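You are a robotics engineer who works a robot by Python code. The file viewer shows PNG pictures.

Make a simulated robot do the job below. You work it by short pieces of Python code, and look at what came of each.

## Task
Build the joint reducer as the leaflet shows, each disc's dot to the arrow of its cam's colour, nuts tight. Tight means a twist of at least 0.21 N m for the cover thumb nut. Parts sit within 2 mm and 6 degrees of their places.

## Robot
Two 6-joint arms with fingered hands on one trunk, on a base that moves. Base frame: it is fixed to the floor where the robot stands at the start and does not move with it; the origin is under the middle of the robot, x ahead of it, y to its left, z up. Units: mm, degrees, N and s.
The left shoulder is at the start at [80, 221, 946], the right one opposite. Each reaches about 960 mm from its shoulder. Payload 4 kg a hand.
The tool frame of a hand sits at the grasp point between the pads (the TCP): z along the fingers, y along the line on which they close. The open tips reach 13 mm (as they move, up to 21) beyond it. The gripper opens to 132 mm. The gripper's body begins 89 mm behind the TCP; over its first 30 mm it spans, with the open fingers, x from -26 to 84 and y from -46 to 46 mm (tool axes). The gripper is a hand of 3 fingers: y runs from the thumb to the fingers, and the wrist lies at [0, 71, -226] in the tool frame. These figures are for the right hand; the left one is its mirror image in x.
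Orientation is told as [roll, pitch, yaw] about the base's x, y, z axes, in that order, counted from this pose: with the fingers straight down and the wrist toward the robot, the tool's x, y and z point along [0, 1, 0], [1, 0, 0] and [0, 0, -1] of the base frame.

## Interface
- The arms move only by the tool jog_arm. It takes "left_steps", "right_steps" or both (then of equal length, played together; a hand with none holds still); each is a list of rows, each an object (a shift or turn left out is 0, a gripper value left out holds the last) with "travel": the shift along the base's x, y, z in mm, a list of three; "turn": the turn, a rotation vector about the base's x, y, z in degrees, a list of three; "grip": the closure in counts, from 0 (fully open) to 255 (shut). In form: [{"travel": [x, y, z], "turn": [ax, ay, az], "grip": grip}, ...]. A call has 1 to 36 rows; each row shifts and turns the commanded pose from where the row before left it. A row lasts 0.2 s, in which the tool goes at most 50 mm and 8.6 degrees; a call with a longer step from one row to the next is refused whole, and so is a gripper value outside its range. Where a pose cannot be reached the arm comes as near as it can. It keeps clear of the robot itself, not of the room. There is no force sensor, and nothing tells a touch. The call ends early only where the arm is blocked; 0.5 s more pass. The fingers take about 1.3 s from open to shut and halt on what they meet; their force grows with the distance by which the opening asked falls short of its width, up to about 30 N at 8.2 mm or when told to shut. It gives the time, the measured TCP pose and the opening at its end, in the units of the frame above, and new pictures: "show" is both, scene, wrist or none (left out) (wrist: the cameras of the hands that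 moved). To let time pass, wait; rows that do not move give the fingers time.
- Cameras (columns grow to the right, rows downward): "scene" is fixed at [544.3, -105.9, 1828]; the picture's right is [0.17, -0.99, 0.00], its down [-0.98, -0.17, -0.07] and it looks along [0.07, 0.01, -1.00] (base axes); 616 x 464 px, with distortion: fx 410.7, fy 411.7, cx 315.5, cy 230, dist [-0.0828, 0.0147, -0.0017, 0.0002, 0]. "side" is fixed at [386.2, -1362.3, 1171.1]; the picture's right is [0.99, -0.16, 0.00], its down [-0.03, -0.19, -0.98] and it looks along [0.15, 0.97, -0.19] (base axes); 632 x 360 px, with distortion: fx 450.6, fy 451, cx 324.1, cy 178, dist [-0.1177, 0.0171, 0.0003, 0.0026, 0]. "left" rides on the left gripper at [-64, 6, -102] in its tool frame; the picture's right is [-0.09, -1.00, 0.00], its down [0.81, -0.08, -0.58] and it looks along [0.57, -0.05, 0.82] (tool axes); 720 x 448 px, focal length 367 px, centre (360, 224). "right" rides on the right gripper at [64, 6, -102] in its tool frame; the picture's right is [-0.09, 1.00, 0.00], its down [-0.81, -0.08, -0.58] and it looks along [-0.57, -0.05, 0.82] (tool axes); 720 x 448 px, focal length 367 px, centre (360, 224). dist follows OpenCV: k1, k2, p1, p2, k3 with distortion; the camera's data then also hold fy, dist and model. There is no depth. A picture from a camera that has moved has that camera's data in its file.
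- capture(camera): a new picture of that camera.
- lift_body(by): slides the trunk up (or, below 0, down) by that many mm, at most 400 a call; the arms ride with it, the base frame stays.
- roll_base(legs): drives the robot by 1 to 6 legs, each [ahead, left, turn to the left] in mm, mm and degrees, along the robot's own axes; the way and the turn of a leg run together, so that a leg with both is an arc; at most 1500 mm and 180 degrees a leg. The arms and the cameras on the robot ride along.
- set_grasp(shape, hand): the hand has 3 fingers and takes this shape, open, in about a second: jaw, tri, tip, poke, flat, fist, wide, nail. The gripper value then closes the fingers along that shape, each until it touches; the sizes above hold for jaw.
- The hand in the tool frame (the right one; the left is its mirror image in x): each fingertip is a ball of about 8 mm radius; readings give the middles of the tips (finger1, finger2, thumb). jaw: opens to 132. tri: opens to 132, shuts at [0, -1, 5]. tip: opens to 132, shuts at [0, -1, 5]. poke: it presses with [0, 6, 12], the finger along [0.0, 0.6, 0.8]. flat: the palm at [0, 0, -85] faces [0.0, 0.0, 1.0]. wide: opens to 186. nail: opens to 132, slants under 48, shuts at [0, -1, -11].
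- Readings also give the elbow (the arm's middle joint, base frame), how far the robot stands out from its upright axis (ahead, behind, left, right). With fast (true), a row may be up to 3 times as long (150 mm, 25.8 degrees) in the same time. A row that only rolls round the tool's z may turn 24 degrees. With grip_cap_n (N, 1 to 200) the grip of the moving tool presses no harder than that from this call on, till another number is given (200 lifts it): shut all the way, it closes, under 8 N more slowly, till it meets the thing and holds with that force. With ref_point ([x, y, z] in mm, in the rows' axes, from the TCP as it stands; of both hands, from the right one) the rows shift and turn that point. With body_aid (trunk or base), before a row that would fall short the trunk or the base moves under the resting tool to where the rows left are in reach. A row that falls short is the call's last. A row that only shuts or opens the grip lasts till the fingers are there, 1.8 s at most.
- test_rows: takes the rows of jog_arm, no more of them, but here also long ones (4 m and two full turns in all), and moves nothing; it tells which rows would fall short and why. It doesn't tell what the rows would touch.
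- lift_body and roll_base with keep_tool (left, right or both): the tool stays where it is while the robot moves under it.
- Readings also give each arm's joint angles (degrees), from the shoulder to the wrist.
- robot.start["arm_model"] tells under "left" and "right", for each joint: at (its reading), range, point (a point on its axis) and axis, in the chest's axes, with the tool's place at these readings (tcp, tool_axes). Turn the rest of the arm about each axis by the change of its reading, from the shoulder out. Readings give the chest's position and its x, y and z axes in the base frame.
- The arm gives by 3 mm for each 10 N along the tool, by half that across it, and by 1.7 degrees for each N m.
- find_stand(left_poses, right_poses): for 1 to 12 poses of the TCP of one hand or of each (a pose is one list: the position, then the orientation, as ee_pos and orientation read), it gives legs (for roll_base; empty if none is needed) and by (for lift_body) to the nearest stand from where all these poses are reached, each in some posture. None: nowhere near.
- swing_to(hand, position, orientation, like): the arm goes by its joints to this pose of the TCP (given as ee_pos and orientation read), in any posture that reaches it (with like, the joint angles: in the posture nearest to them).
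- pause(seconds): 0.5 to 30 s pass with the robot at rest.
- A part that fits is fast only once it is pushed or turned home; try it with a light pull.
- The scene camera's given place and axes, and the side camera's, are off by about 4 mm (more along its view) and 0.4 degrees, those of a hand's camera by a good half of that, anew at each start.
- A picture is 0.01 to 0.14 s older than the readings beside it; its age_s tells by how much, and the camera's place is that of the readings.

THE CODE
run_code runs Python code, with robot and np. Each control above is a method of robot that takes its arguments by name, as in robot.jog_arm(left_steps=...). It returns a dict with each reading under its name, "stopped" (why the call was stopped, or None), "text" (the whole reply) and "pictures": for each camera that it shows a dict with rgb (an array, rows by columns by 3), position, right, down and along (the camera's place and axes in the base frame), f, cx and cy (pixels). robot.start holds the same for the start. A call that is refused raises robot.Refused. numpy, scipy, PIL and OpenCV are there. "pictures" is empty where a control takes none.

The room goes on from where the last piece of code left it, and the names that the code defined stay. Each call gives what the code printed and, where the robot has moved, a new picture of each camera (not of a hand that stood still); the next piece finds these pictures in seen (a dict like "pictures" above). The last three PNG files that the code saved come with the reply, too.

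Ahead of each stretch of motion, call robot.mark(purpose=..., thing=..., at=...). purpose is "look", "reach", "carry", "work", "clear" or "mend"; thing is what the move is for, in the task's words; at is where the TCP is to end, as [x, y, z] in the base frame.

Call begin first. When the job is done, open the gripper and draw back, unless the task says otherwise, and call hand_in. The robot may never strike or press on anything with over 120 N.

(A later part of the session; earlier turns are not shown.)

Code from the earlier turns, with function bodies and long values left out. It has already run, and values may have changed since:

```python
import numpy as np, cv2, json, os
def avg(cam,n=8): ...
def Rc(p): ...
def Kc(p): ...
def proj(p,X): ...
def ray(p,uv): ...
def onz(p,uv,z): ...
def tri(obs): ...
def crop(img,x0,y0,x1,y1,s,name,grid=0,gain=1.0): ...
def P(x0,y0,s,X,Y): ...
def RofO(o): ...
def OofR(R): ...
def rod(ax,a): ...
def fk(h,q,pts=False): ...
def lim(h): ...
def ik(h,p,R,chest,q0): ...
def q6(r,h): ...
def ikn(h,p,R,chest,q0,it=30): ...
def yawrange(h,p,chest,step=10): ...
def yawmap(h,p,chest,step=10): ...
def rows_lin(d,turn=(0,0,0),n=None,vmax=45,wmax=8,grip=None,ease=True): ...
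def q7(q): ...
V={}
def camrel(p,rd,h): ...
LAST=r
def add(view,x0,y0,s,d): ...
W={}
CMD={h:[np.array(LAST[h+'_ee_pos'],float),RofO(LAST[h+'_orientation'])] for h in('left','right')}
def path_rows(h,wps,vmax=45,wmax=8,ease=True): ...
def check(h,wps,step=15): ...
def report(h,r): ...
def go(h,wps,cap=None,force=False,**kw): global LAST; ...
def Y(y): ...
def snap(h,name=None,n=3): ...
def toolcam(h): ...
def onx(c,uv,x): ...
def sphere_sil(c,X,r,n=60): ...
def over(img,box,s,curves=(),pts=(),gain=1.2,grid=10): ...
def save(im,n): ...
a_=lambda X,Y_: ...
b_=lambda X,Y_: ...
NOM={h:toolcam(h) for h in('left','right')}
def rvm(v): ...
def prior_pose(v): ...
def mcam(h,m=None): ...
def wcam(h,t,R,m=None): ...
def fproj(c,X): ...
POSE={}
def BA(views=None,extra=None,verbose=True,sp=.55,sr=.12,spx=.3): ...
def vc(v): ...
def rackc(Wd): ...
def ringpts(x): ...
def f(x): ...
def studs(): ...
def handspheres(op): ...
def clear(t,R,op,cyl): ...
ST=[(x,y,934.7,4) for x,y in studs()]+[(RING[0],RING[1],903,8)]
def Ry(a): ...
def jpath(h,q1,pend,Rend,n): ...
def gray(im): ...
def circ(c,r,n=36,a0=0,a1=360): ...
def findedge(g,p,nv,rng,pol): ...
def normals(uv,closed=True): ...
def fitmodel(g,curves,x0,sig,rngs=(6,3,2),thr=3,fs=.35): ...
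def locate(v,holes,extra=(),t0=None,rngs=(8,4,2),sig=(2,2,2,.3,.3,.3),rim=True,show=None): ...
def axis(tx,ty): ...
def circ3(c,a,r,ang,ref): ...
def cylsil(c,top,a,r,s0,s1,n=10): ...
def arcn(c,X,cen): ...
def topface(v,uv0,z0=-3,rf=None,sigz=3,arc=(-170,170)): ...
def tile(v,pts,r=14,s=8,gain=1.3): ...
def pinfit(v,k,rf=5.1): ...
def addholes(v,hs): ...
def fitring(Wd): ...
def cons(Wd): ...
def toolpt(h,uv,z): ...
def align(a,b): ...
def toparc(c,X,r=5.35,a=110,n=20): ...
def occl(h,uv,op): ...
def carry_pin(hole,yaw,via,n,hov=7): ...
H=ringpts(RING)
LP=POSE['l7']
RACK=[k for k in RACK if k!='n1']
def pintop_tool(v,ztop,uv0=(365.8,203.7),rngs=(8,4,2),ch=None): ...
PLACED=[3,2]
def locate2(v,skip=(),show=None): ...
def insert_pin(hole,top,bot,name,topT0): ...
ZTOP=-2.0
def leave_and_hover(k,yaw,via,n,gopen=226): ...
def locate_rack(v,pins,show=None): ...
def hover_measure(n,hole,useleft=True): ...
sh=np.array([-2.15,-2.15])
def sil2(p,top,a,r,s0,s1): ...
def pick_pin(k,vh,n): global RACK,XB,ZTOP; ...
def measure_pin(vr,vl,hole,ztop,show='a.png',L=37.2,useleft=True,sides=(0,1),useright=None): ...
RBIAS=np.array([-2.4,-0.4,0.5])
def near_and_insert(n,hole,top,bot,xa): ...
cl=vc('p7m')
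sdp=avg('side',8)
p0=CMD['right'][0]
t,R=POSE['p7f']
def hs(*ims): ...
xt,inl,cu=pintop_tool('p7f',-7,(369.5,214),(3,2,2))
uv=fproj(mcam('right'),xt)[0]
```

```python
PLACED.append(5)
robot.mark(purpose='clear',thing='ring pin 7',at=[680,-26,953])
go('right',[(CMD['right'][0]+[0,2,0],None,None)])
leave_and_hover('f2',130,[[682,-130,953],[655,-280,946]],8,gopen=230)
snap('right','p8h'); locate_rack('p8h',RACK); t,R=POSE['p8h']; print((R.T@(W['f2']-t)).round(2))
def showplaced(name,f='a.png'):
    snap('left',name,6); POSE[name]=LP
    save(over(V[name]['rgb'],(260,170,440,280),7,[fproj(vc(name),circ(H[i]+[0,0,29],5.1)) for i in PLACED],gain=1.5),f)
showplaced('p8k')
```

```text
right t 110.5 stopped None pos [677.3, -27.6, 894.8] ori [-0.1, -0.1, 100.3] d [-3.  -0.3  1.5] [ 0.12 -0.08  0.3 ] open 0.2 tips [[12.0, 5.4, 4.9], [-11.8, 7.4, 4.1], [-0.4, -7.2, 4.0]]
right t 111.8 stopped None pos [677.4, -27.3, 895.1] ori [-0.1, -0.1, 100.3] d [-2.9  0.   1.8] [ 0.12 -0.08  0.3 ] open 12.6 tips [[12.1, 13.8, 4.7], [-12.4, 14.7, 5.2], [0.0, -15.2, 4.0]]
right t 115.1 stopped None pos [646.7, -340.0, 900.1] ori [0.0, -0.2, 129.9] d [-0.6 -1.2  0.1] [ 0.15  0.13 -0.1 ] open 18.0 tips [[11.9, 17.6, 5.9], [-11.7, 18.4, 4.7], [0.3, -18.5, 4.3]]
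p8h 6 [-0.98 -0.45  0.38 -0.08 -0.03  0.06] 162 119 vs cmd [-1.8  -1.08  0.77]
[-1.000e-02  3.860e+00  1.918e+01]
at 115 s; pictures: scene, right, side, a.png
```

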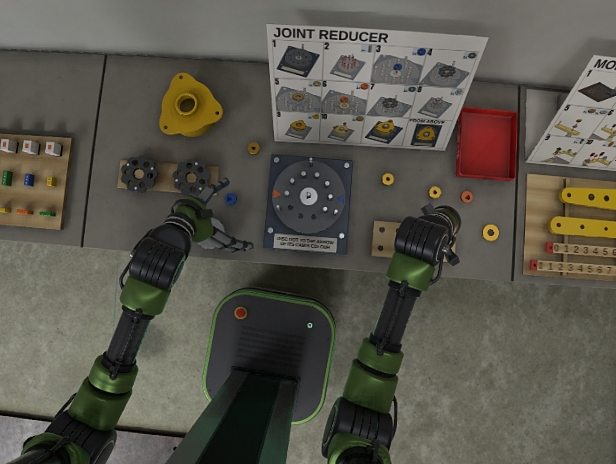

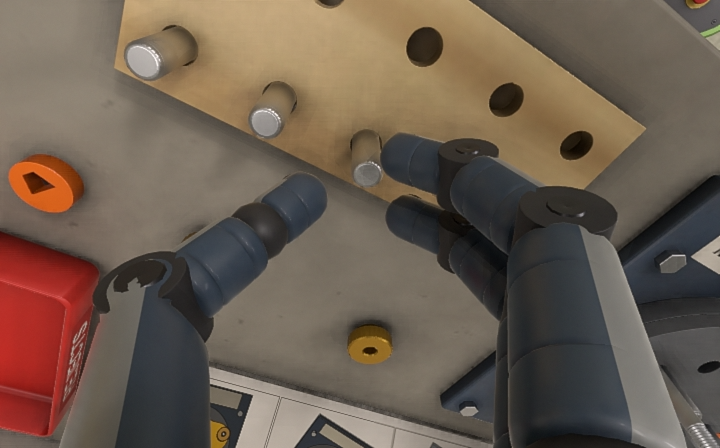

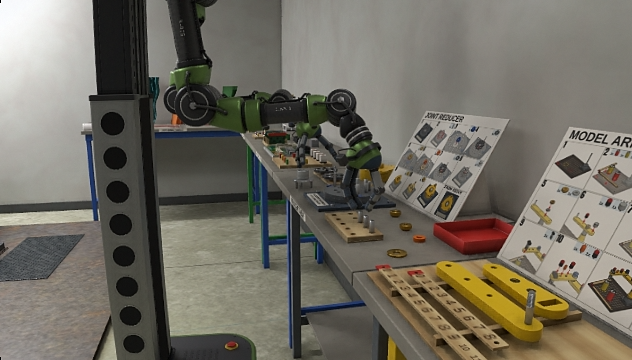

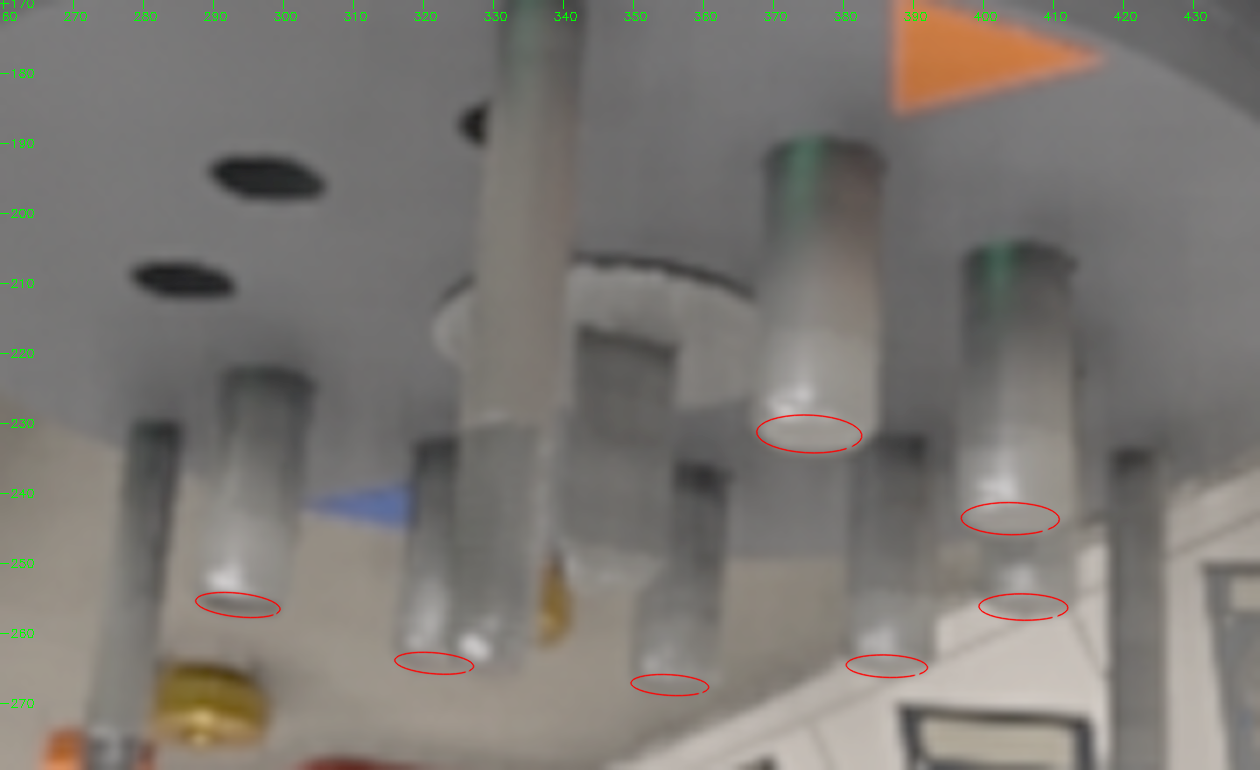

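```python
pick_pin('f2','p8h',8)
BIAS=np.array([-2.4,-0.5,0.2])
r=carry_pin(8,178,[[622,-250,950],[615,-140,957]],8)
top,bot,xa=hover_measure(8,8)
```

```text
right t 116.1 stopped None pos [644.9, -338.9, 880.2] ori [0.0, -0.1, 129.9] d [-1.4 -1.   1.6] [ 0.08  0.06 -0.1 ] open 18.0 tips [[11.9, 17.6, 5.9], [-11.7, 18.4, 4.7], [0.3, -18.5, 4.3]]
p8a 6 [-1.05  0.15  0.58 -0.08 -0.01  0.02] 168 124 vs cmd [-2.3  -0.39  1.56]
before [-0.03  1.74 -1.42] [-0.41  1.68 -1.42] 31
right t 117.5 stopped None pos [644.6, -338.9, 880.2] ori [0.0, -0.1, 129.9] d [-1.7 -1.   1.6] [ 0.08  0.06 -0.1 ] open 0.0 tips [[12.1, 6.6, 5.2], [-11.8, 11.0, 6.1], [-0.4, -6.3, 3.9]]
after [-1.87  6.05 -1.42] 30
right t 120.8 stopped None pos [639.4, -90.6, 918.6] ori [0.0, 0.0, 177.8] d [-2.5  0.3  1.8] [ 0.   0.  -0.2] open 0.0 tips [[12.1, 6.6, 5.2], [-11.8, 11.0, 6.1], [-0.4, -6.3, 3.9]]
p8c dpose [-0.15 -0.12 -0.89  0.17 -0.01 -0.03] {'n': 154, 'inl': 119} 0.22 vs cmd [-2.94  0.06  0.31]
topT [-1.61  6.28 -1.42] 30 prior [ 7.6 -2.5] tilt [ 7.95 -4.25  5.89 -1.14] 26 / 27 0.22 botT [ 0.97  1.16 34.69] top-hole [-3.54  2.6  45.11] bot-hole [ 1.5  -0.08  9.  ]
at 121 s; pictures: scene, right, side, a.png
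```

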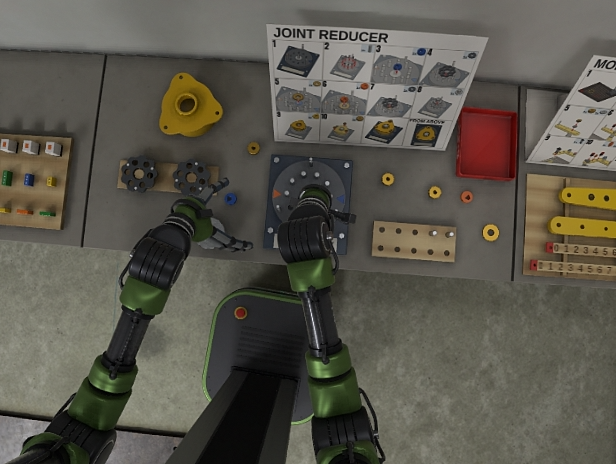

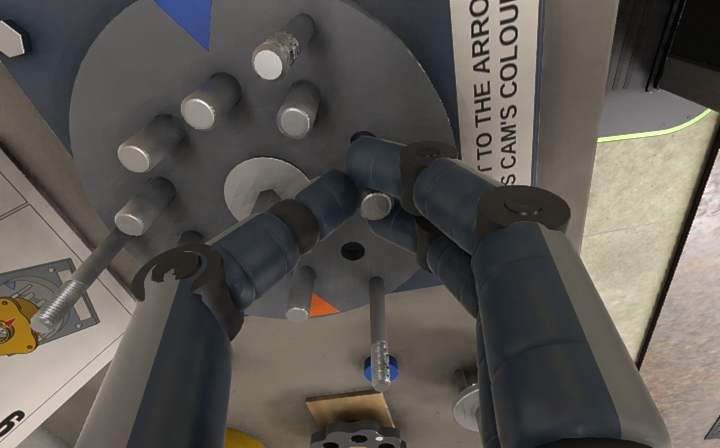

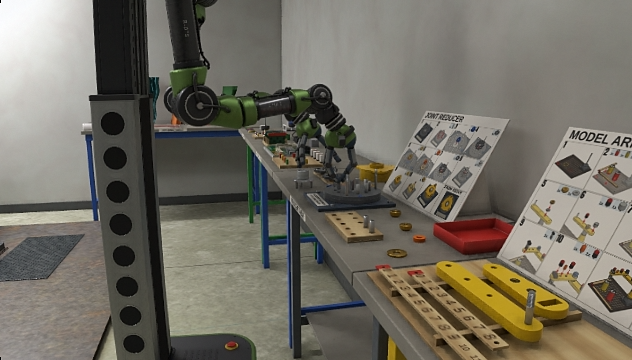

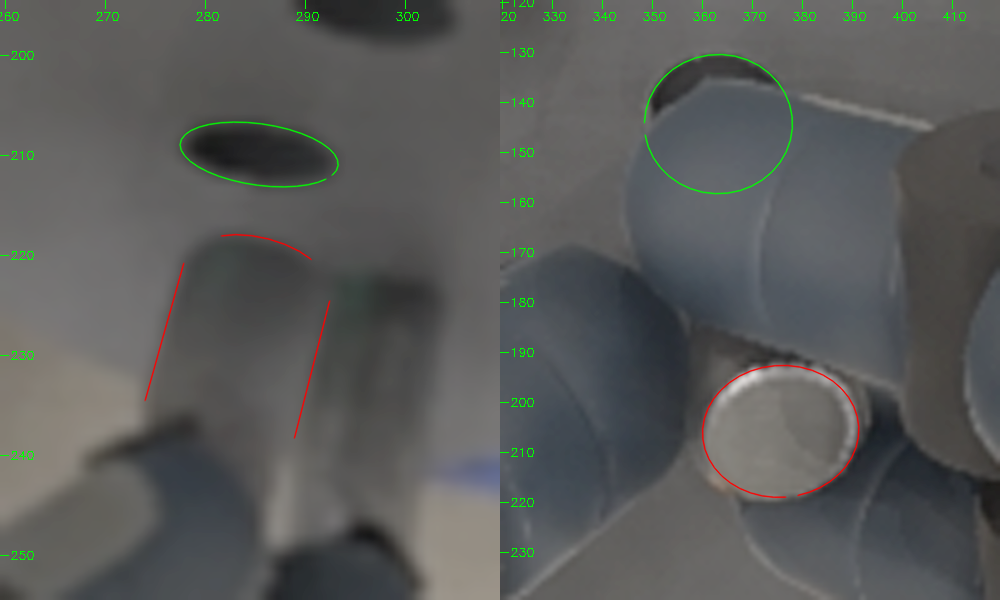

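```python
def lead_in(n,hole,top,bot,xa,depth=3):
    t,R=POSE[f'p{n}c']; bT=R.T@(bot-t); eb=bot-H[hole]; p0=CMD['right'][0]
    go('right',[(p0-eb+[0,0,2.5],None,None,5),(p0-eb+[0,0,-depth],None,None,2.8)],ease=False)
    v=f'p{n}e'; snap('right',v); locate2(v,skip=[hole]); t,R=POSE[v]
    xt,inl,cu=pintop_tool(v,ZTOP,tuple(fproj(mcam('right'),xa)[0])); print('shift',(xt-xa).round(2),inl,'bot-hole',(t+R@bT-H[hole]).round(2),'top-hole',(t+R@xt-H[hole]).round(2))
    snap('left',f'p{n}m',6); POSE[f'p{n}m']=LP; cl=vc(f'p{n}m'); u=fproj(cl,H[hole])[0].astype(int); bx=(u[0]-25,u[1]-15,u[0]+25,u[1]+45)
    save(hs(over(V[f'p{n}m']['rgb'],bx,10,gain=1.6,grid=5),over(V[v]['rgb'],(320,120,420,240),5,[cu],gain=1.6)),'a.png')
    return t+R@xt,xt,np.abs(xt-xa).max()
bot=H[8]+[1.35,0.4,8.4]
top2,xt,sl=lead_in(8,8,top,bot,xa)
```

```text
right t 122.0 stopped None pos [638.4, -90.4, 906.2] ori [-0.1, 0.0, 177.8] d [-2.1  0.9  0.8] [ 0.1 -0.  -0.2] open 0.0 tips [[12.1, 6.6, 5.2], [-11.8, 11.0, 6.1], [-0.4, -6.3, 3.9]]
p8e dpose [ 0.48 -0.28 -0.11  0.16 -0.13 -0.02] {'n': 152, 'inl': 122} 0.22 vs cmd [-2.95  0.09  0.49]
shift [0.02 0.03 0.  ] 32 bot-hole [ 0.05  0.09 -2.82] top-hole [-4.93  2.21 33.89]
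at 122 s; pictures: scene, right, side, a.png
```

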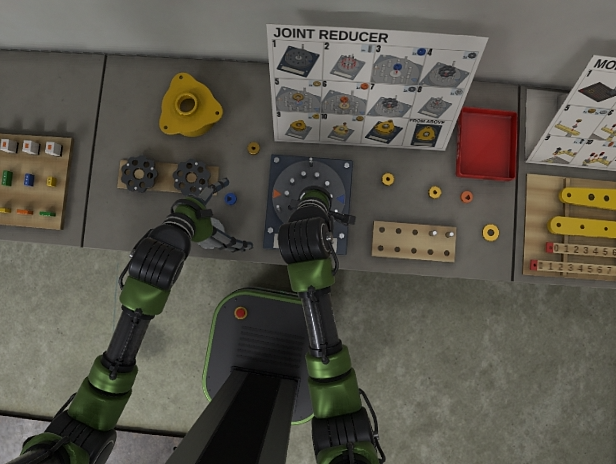

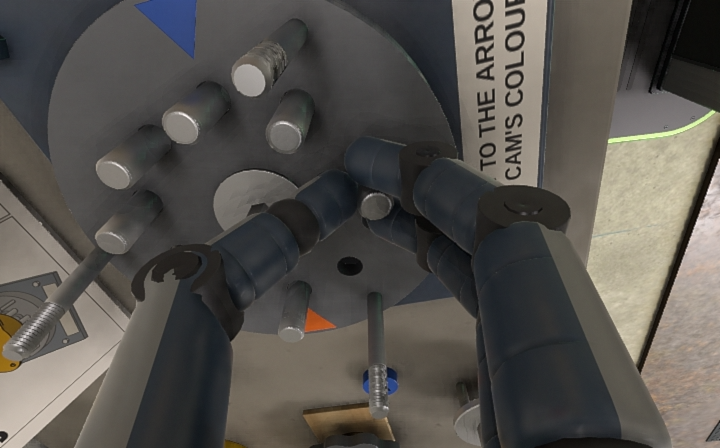

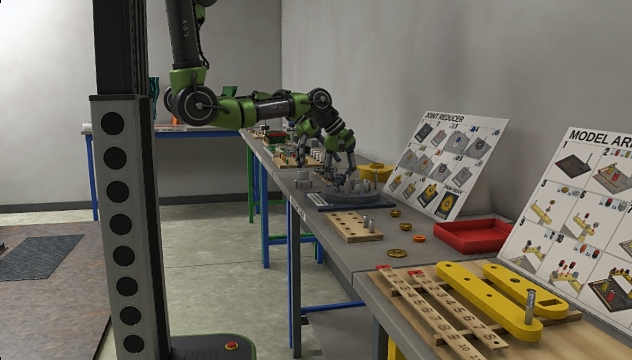

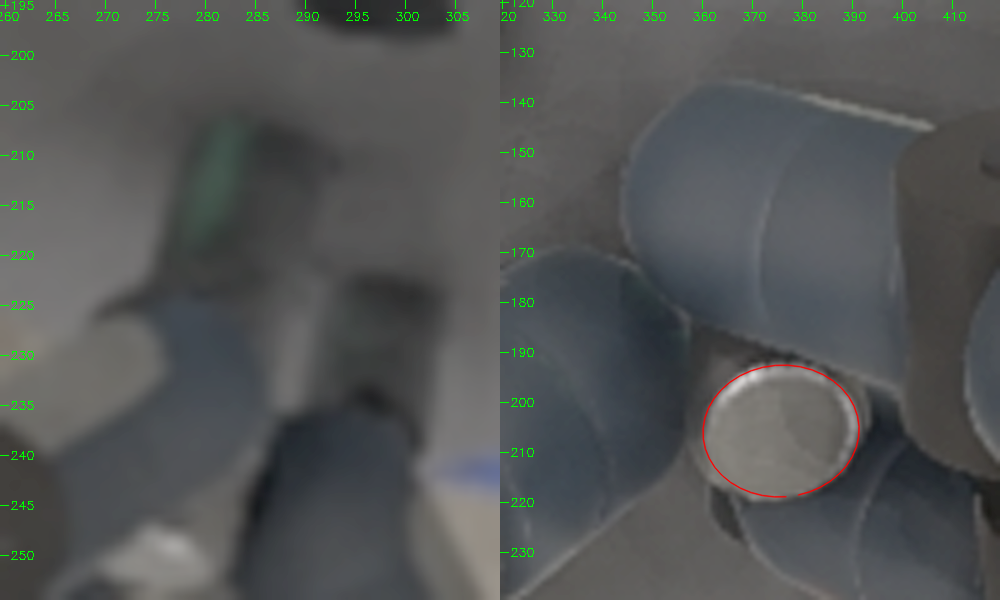

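```python
def finish_in(n,hole,top2,xt):
    et=top2-H[hole]; p0=CMD['right'][0]; k=0.8
    go('right',[(p0+[-et[0]*k*.6,-et[1]*k*.6,-1],None,None,3),(p0+[-et[0]*k,-et[1]*k,-(et[2]-29.3)],None,None,2.5)],ease=False)
    v=f'p{n}d'; snap('right',v); locate2(v,skip=[hole]); t,R=POSE[v]
    x2,inl,cu=pintop_tool(v,ZTOP,tuple(fproj(mcam('right'),xt)[0])); e=t+R@x2-H[hole]
    ok=inl>20 and np.abs(x2-xt).max()<1.6 and e[2]<31.5 and np.hypot(e[0],e[1])<2.6
    print('shift',(x2-xt).round(2),inl,'top-hole',e.round(2),ok); save(over(V[v]['rgb'],(310,110,430,250),4,[cu],gain=1.6),'b.png')
    if not ok: raise RuntimeError('check pin')
    PLACED.append(hole)
finish_in(8,8,top2,xt)
ch=np.array(LAST['chest position'])
pa=np.r_[CMD['right'][0][:2],962]; qa,e,mg=ikn('right',pa,CMD['right'][1],ch,q6(LAST,'right'))
tp=W['f1']-Y(205)@[0,3,0]-RBIAS; pb=np.r_[tp[:2],935]
qb,e,mg=ikn('right',pb,Y(205),ch,[20,0,100,25,-65,140],80); print(qa.round(),qb.round(),e,mg)
for k in np.linspace(0,1,13):
    T,A,PP=fk('right',qa+(qb-qa)*k,True); T=T+ch; s=handspheres(16); X=s[:,:3]@A.T+T
    print(T.round(),'lowest',(X[:,2]-s[:,3]).min().round(),'cam',(T+A@NOM['right']['position']).round())
```

```text
right t 122.8 stopped None pos [642.7, -92.6, 900.7] ori [-0.1, 0.0, 177.8] d [-1.8  0.5 -0.1] [ 0.1 -0.  -0.2] open 0.0 tips [[12.1, 6.6, 5.2], [-11.8, 11.0, 6.1], [-0.4, -6.3, 3.9]]
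p8d dpose [-0.69  0.31  0.22  0.17 -0.08 -0.01] {'n': 153, 'inl': 126} 0.22 vs cmd [-3.27  0.91  0.29]
shift [-0.1  -0.39  0.  ] 39 top-hole [-0.92  1.35 29.1 ] True
[ -20.    0.  105.  -15.  -68. -157.] [ 26.   5.  95.  31. -75. 127.] 0.00018100900492543204 40.4186207520751
[644. -93. 962.] lowest 949.0 cam [ 637. -157. 1064.]
[656. -72. 964.] lowest 949.0 cam [ 623. -157. 1043.]
[682. -61. 978.] lowest 962.0 cam [ 617. -147. 1031.]
[718. -67. 999.] lowest 979.0 cam [ 624. -136. 1031.]
[ 755.  -96. 1019.] lowest 991.0 cam [ 641. -130. 1041.]
[ 786. -144. 1034.] lowest 992.0 cam [ 667. -137. 1057.]
[ 803. -205. 1038.] lowest 992.0 cam [ 697. -161. 1074.]
[ 803. -269. 1029.] lowest 988.0 cam [ 722. -200. 1087.]
[ 785. -326. 1010.] lowest 981.0 cam [ 738. -252. 1093.]
[ 753. -368.  985.] lowest 966.0 cam [ 741. -309. 1090.]
[ 715. -389.  960.] lowest 944.0 cam [ 729. -363. 1077.]
[ 679. -389.  941.] lowest 926.0 cam [ 706. -407. 1058.]
[ 652. -375.  935.] lowest 922.0 cam [ 674. -435. 1037.]
at 123 s; pictures: scene, right, side, b.png
```

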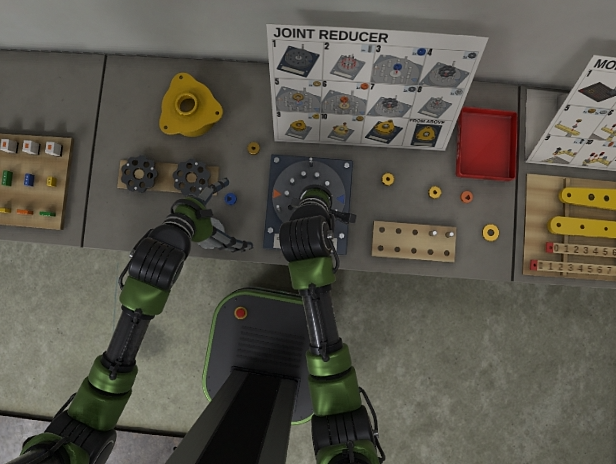

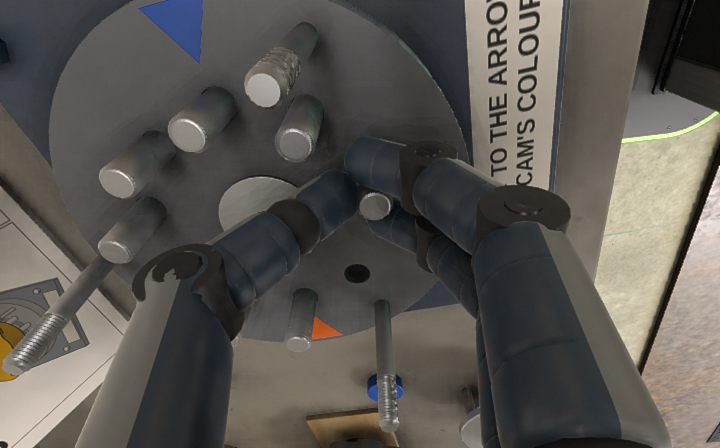

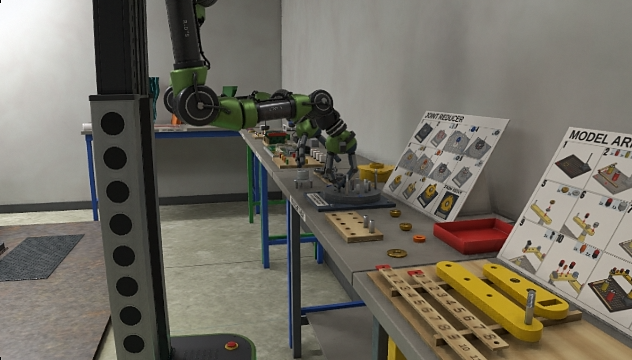

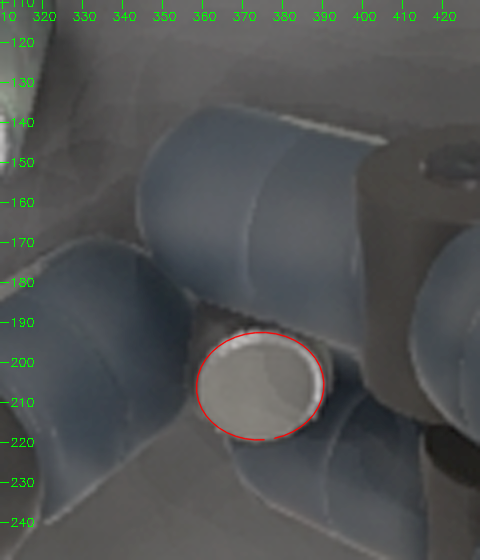

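```python
p0=CMD['right'][0]
robot.mark(purpose='clear',thing='ring pin 8',at=[float(x) for x in pa])
go('right',[(p0,None,224)])
go('right',[(p0+[0,0,20],None,None,12),(pa,None,218,25)])
robot.mark(purpose='reach',thing='ring pin 9',at=[float(tp[0]),float(tp[1]),879])
def swing(h,p,R,q):
    global LAST
    r=robot.swing_to(hand=h,position=[float(x) for x in p],orientation=[float(x) for x in OofR(R)],like=[float(x) for x in q7(q)])
    LAST=r; CMD[h]=[np.array(p,float),R]; report(h,r); print(r[h+'_joint angles']); return r
pb=np.r_[(W['f1']-Y(205)@[0,3,0])[:2],930]
swing('right',pb,Y(205),qb)
snap('right','p9g'); locate_rack('p9g',RACK,'a.png'); t,R=POSE['p9g']; print((R.T@(W['f1']-t)).round(2))
```

```text
right t 124.0 stopped None pos [641.6, -91.1, 901.1] ori [-0.1, 0.0, 177.8] d [-2.9  2.   0.3] [ 0.1 -0.  -0.2] open 15.6 tips [[11.9, 16.1, 6.2], [-12.7, 16.1, 5.1], [0.3, -16.9, 3.8]]
right t 125.3 stopped None pos [643.1, -91.6, 961.4] ori [-0.2, 0.1, 177.8] d [-1.4  1.5 -0.6] [ 0.2  -0.11 -0.2 ] open 19.5 tips [[11.7, 17.0, 5.8], [-12.7, 17.7, 4.7], [-1.0, -18.6, 4.1]]
right t 132.0 stopped None pos [650.4, -375.2, 931.2] ori [-0.2, 0.1, -155.0] d [1.  0.1 1.2] [ 0.22 -0.01  0.  ] open 19.5 tips [[11.9, 17.4, 5.3], [-12.7, 17.7, 4.7], [-1.0, -18.6, 4.1]]
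[26.5, 4.4, 0.0, 94.9, 31.8, -74.4, 126.5]
p9g 8 [-0.72 -1.07  0.31 -0.03  0.22  0.13] 216 189 vs cmd [-0.31 -1.1   0.66]
[-0.66  2.17 49.05]
at 132 s; pictures: scene, right, side, a.png
```

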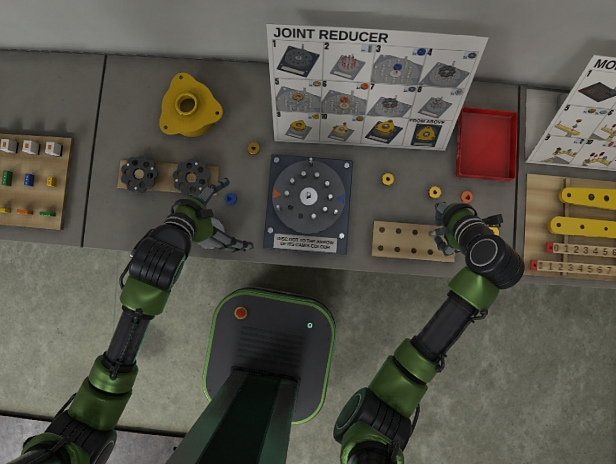

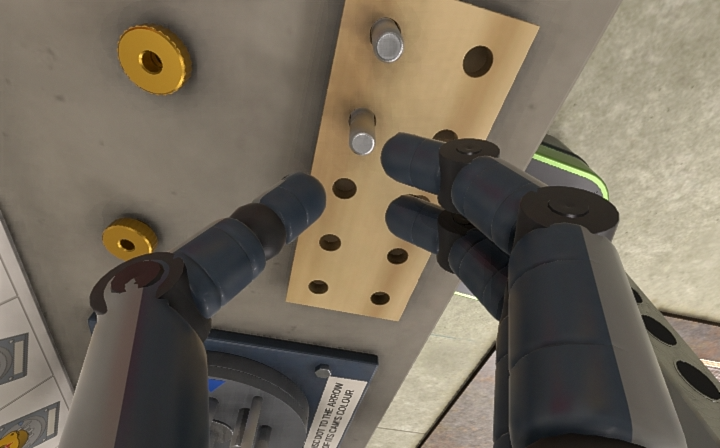

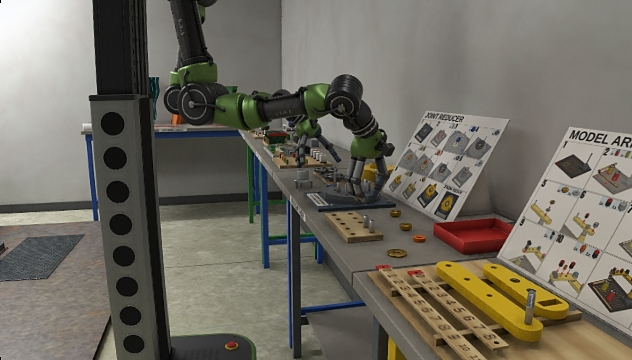

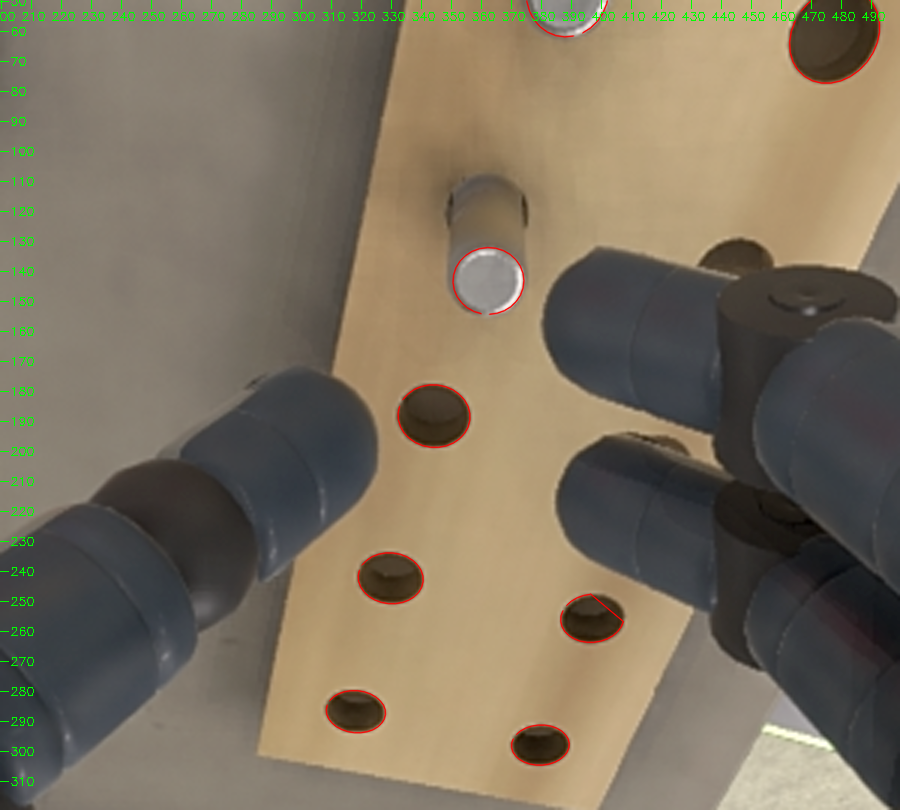

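```python
AIM=np.array([0,2.9,-2.2])
def pick_pin(k,vh,n):
    global ZTOP,XB,RACK
    t,R=POSE[vh]; X=R.T@(W[k]-t); d=R@(X-AIM); p0=CMD['right'][0]
    go('right',[(p0+[d[0],d[1],d[2]+15],None,None,20),(p0+d,None,None,8)])
    v=f'p{n}a'; snap('right',v); RACK=[j for j in RACK if j!=k]
    locate_rack(v,RACK+[k]); t,R=POSE[v]; XB=R.T@(W[k]-t); ZTOP=XB[2]
    xb,inl,cu=pintop_tool(v,ZTOP,tuple(fproj(mcam('right'),XB)[0]),(4,2,2),2); print('before',XB.round(2),xb.round(2),inl); XB=xb
    if abs(XB[0])>2.5 or abs(XB[1]-3)>3 or not -6<ZTOP<0: raise RuntimeError('off centre')
    go('right',[(CMD['right'][0],None,255)],cap=4); snap('right',f'p{n}b')
    xa,inl,cu2=pintop_tool(f'p{n}b',ZTOP); print('after',xa.round(2),inl)
pick_pin('f1','p9g',9)
BIAS=np.array([-0.3,-0.3,0.5])
r=carry_pin(6,238,[[622,-260,950],[615,-140,957]],9)
snap('right','p9c'); snap('left','p9l',8); POSE['p9l']=LP; locate2('p9c',skip=[6],show='b.png')
top,bot=measure_pin('p9c','p9l',6,ZTOP,sides=(0,)); xa=pintop_tool('p9c',ZTOP)[0]
```

```text
right t 133.2 stopped None pos [648.7, -374.7, 879.4] ori [-0.3, 0.1, -155.0] d [-0.9 -0.4  0.6] [0.31 0.04 0.  ] open 19.5 tips [[11.9, 17.4, 5.3], [-12.7, 17.7, 4.7], [-1.0, -18.6, 4.1]]
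p9a 8 [-0.19  0.3  -0.05  0.02  0.11  0.1 ] 216 194 vs cmd [-1.64 -1.17  0.14]
before [ 0.5   1.66 -2.72] [ 0.3   1.66 -2.72] 31
right t 134.7 stopped None pos [648.7, -374.7, 879.4] ori [-0.2, 0.1, -155.0] d [-0.9 -0.4  0.6] [ 0.22 -0.01  0.  ] open 0.0 tips [[11.6, 9.7, 6.2], [-12.4, 7.8, 4.5], [0.0, -8.4, 3.9]]
after [-0.46  4.11 -2.72] 32
right t 138.6 stopped None pos [650.9, -30.9, 916.6] ori [0.1, 0.1, -122.1] d [-0.2  0.2  1.4] [ 0.03 -0.14 -0.1 ] open 0.0 tips [[11.6, 9.7, 6.2], [-12.4, 7.8, 4.5], [0.0, -8.4, 3.9]]
p9c dpose [-0.37 -0.5  -0.94 -0.07  0.04  0.16] {'n': 80, 'inl': 60} 0.26 vs cmd [-1.72 -0.79  0.97]
topT [ 0.28  4.18 -2.72] 32 prior [2.5 3.7] tilt [1.54 3.83 5.75 0.  ] 17 / 18 0.11 botT [-0.26  1.5  34.88] top-hole [-1.96 -1.31 45.47] bot-hole [-0.95  1.21  7.87]
at 139 s; pictures: scene, right, side, b.png, a.png
```

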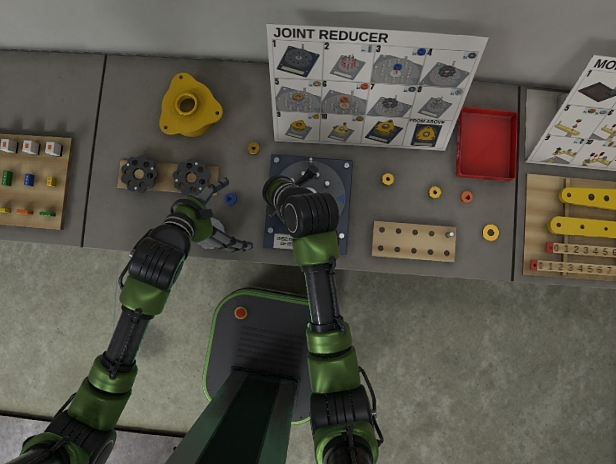

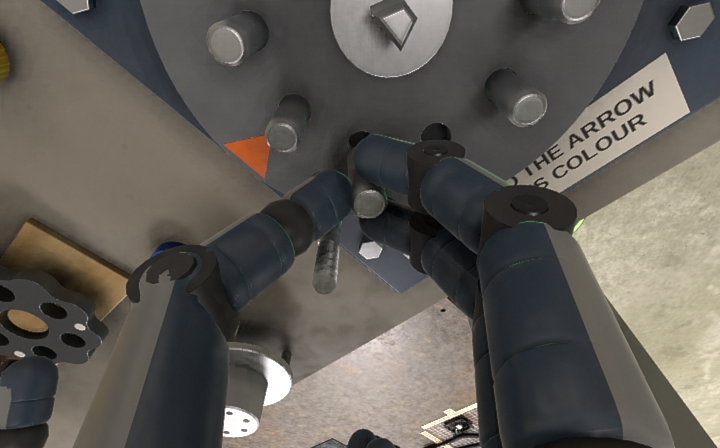

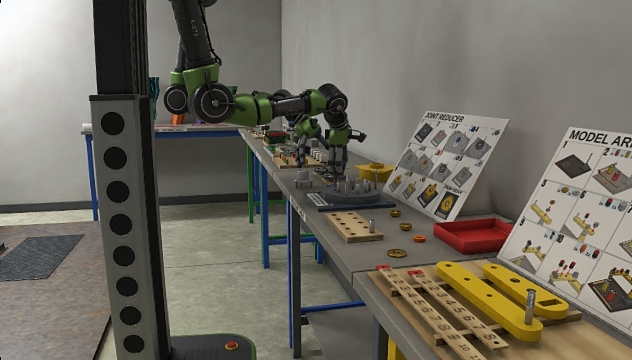

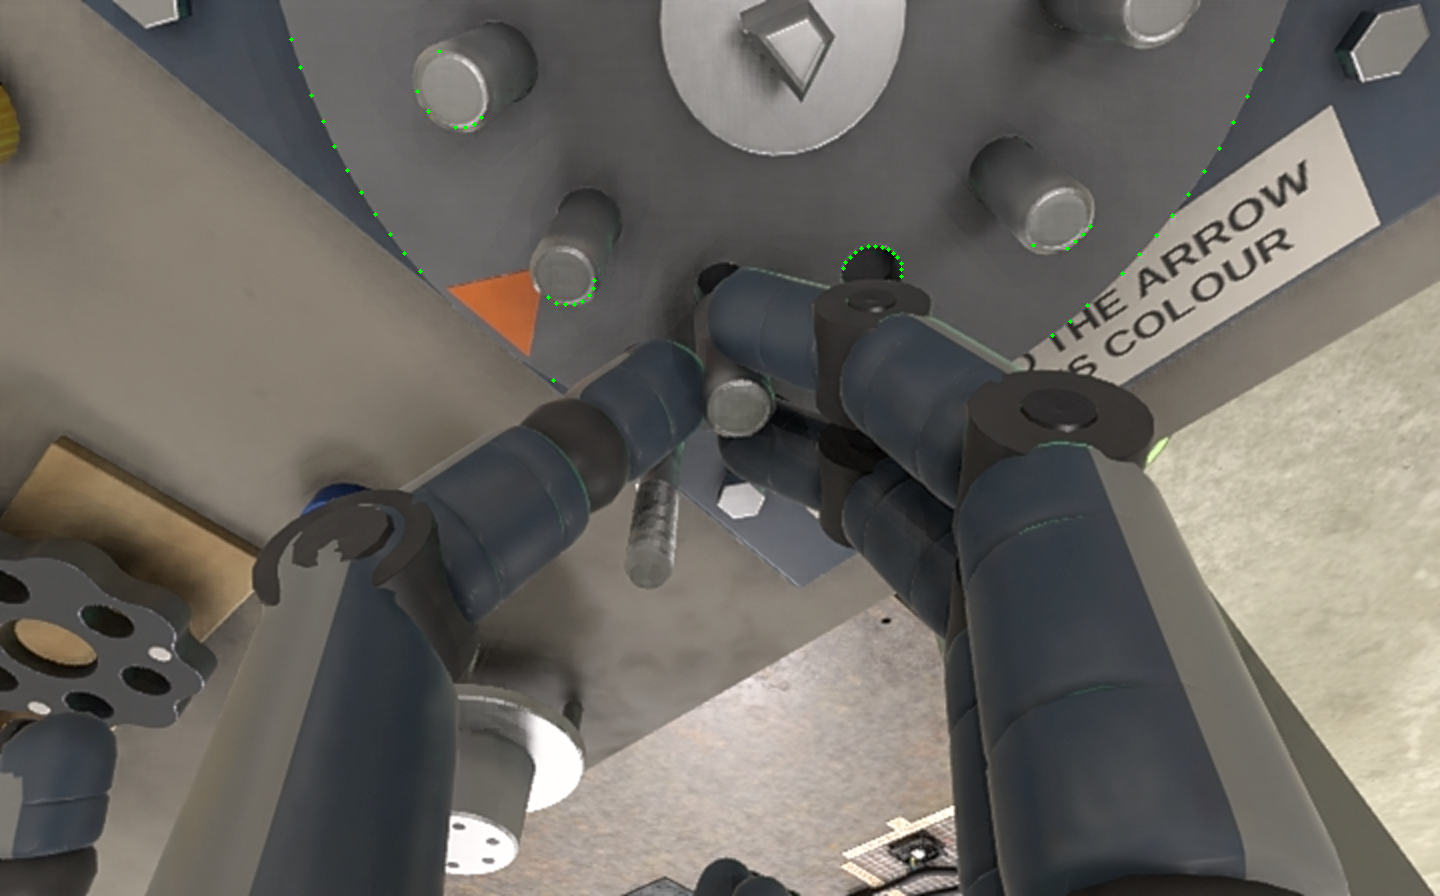

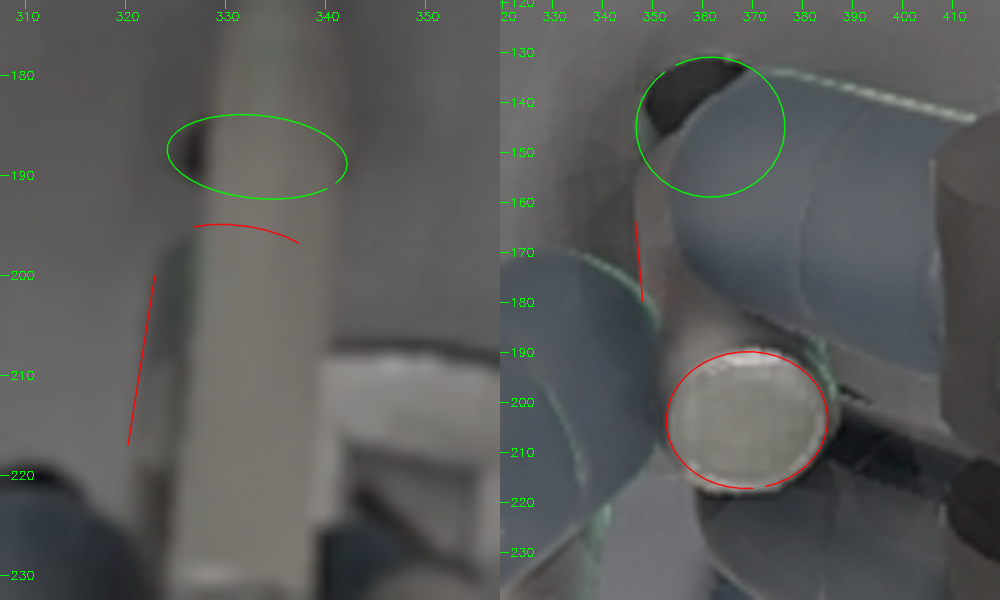

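```python
bot=H[6]+[-0.8,1.1,7.7]
top2,xt,sl=lead_in(9,6,top,bot,xa)
if sl<0.8: finish_in(9,6,top2,xt)
```

```text
right t 140.1 stopped None pos [651.1, -31.8, 905.2] ori [0.1, 0.1, -122.1] d [-0.8  0.4  0.7] [ 0.03 -0.14 -0.1 ] open 0.0 tips [[11.6, 9.7, 6.2], [-12.4, 7.8, 4.5], [0.0, -8.4, 3.9]]
p9e dpose [ 0.43 -0.36 -0.15  0.11  0.01 -0.  ] {'n': 66, 'inl': 42} 0.27 vs cmd [-0.73 -0.4   0.68]
shift [-0.07 -0.23  0.  ] 30 bot-hole [ 1.04  0.51 -3.29] top-hole [-0.12 -1.78 34.47]
right t 141.0 stopped None pos [652.1, -30.5, 900.8] ori [0.1, 0.0, -122.1] d [0.1 0.3 1.5] [-0.05 -0.08 -0.1 ] open 0.0 tips [[11.6, 9.7, 6.2], [-12.4, 7.8, 4.5], [0.0, -8.4, 3.9]]
p9d dpose [-0.88 -0.28 -0.67 -0.11  0.   -0.02] {'n': 61, 'inl': 51} 0.24 vs cmd [-1.15  0.27  0.43]
shift [-0.25 -0.37  0.  ] 30 top-hole [-0.46  0.77 29.07] True
at 141 s; pictures: scene, right, side, a.png, b.png
```

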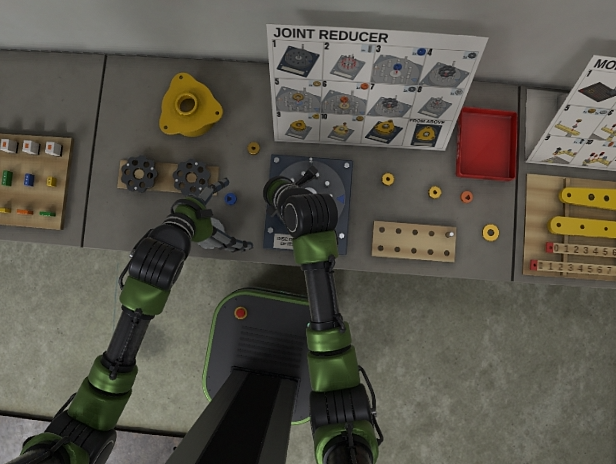

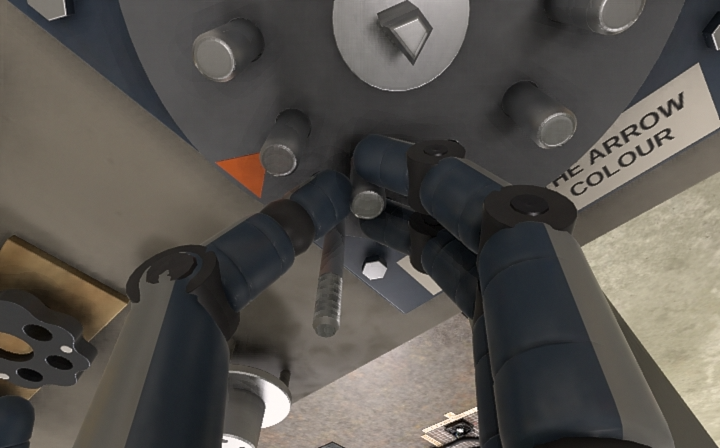

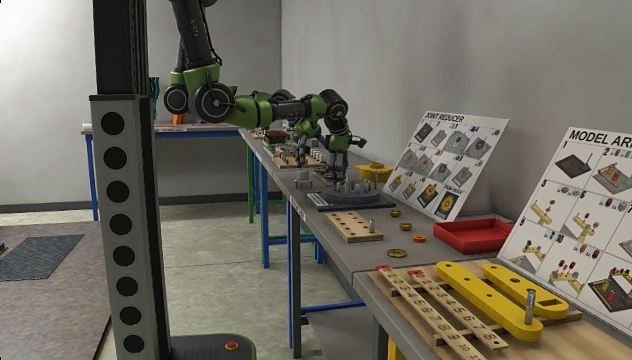

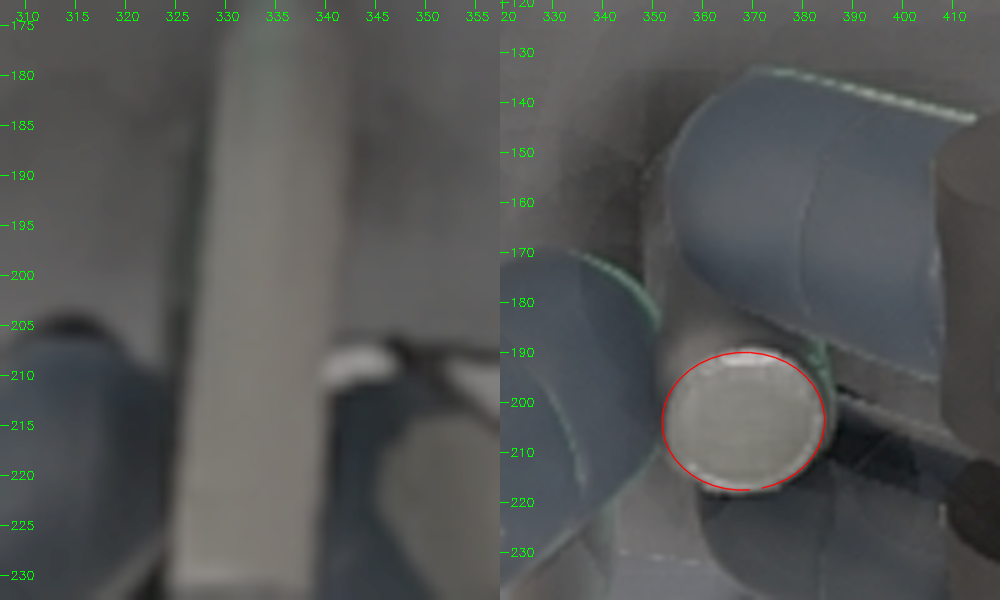

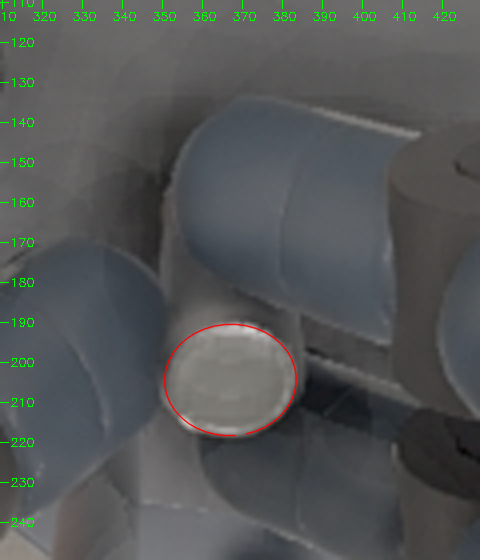

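```python
ch=np.array(LAST['chest position'])
for y in range(190,216,4):
    R=Y(y); t=H[7]+[0,0,27]-R@[0,3.3,0]
    cl_=lambda cy:min(clear(t,R,13,cy),clear(t,R,2,cy))
    q,e,mg=ikn('right',t,R,ch,q6(LAST,'right')); q2,e2,mg2=ikn('right',t+[0,0,56],R,ch,q)
    print(y,[round(cl_([(H[j][0],H[j][1],902.4,6)]),1) for j in(6,8)],round(cl_(ST),1),q[5].round(),q2[5].round())
```

```text
190 [np.float64(8.5), np.float64(4.3)] 9.6 196.0 194.0
194 [np.float64(7.1), np.float64(3.8)] 11.1 190.0 189.0
198 [np.float64(5.4), np.float64(3.2)] 12.7 184.0 184.0
202 [np.float64(3.8), np.float64(2.5)] 14.5 179.0 179.0
206 [np.float64(2.2), np.float64(1.7)] 16.3 173.0 174.0
210 [np.float64(0.6), np.float64(0.8)] 18.1 167.0 169.0
214 [np.float64(-1.0), np.float64(-0.1)] 19.9 162.0 164.0
at 141 s; pictures: none, as the robot has not moved
```

```python
RBIAS=np.array([-1.2,-1.1,0.4])
leave_and_hover('f0',208,[[628,-110,953],[625,-200,953],[645,-360,942]],10,gopen=228)
snap('right','p10h'); locate_rack('p10h',RACK); t,R=POSE['p10h']; print((R.T@(W['f0']-t)).round(2))
AIM=np.array([0,2.9,-1.2])
pick_pin('f0','p10h',10)
BIAS=np.array([-1.2,-0.4,0.6])
r=carry_pin(7,209,[[622,-280,950],[615,-140,957]],10)
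top,bot,xa=hover_measure(10,7)
```

```text
right t 141.9 stopped None pos [652.3, -30.4, 901.1] ori [0.1, 0.1, -122.1] d [0.3 0.4 1.8] [ 0.03 -0.14 -0.1 ] open 13.9 tips [[11.6, 16.0, 4.2], [-12.6, 16.4, 4.9], [0.2, -16.3, 4.1]]
right t 145.7 stopped None pos [654.1, -414.4, 900.8] ori [0.0, 0.0, -152.2] d [-0.2 -0.5  0.8] [ 0.   0.  -0.2] open 18.7 tips [[12.4, 17.7, 4.9], [-12.1, 17.2, 5.2], [0.5, -19.3, 4.0]]
p10h 8 [-0.14 -0.54  0.16  0.09  0.07  0.12] 214 201 vs cmd [-0.66 -1.49  0.59]
[-0.59  3.29 18.95]
right t 146.7 stopped None pos [652.6, -412.9, 879.8] ori [0.0, -0.1, -152.1] d [-1.1  0.6 -0. ] [-0.05  0.09 -0.1 ] open 18.7 tips [[12.4, 17.7, 4.9], [-12.1, 17.2, 5.2], [0.5, -19.3, 4.0]]
p10a 8 [-0.35 -0.84  0.74  0.1   0.04  0.04] 224 211 vs cmd [-1.31 -0.26  1.39]
before [ 1.39  2.9  -0.4 ] [ 1.23  2.99 -0.4 ] 31
right t 148.4 stopped None pos [652.6, -412.8, 880.0] ori [0.1, 0.0, -152.2] d [-1.1  0.7  0.2] [-0.09 -0.05 -0.2 ] open 0.0 tips [[12.1, 10.7, 7.3], [-12.8, 3.2, 5.4], [-0.3, -8.1, 4.1]]
after [ 0.55  4.42 -0.4 ] 26
right t 152.3 stopped None pos [637.1, -57.4, 918.6] ori [0.1, -0.3, -151.2] d [-0.2  1.2  1.2] [-0.23  0.21 -0.2 ] open 0.0 tips [[12.5, 8.3, 7.2], [-12.8, 3.2, 5.4], [-0.3, -8.1, 4.1]]
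p10c dpose [-1.14 -0.92 -0.06  0.11 -0.06  0.09] {'n': 77, 'inl': 59} 0.24 vs cmd [-1.75 -0.17  0.59]
topT [ 0.82  4.24 -0.4 ] 25 prior [2.5 0.4] tilt [ 3.36  3.2   5.82 -0.26] 33 / 34 0.17 botT [ 0.05  1.21 36.9 ] top-hole [-1.2  -0.72 45.  ] bot-hole [0.99 1.37 7.68]
at 152 s; pictures: scene, right, side, a.png
```

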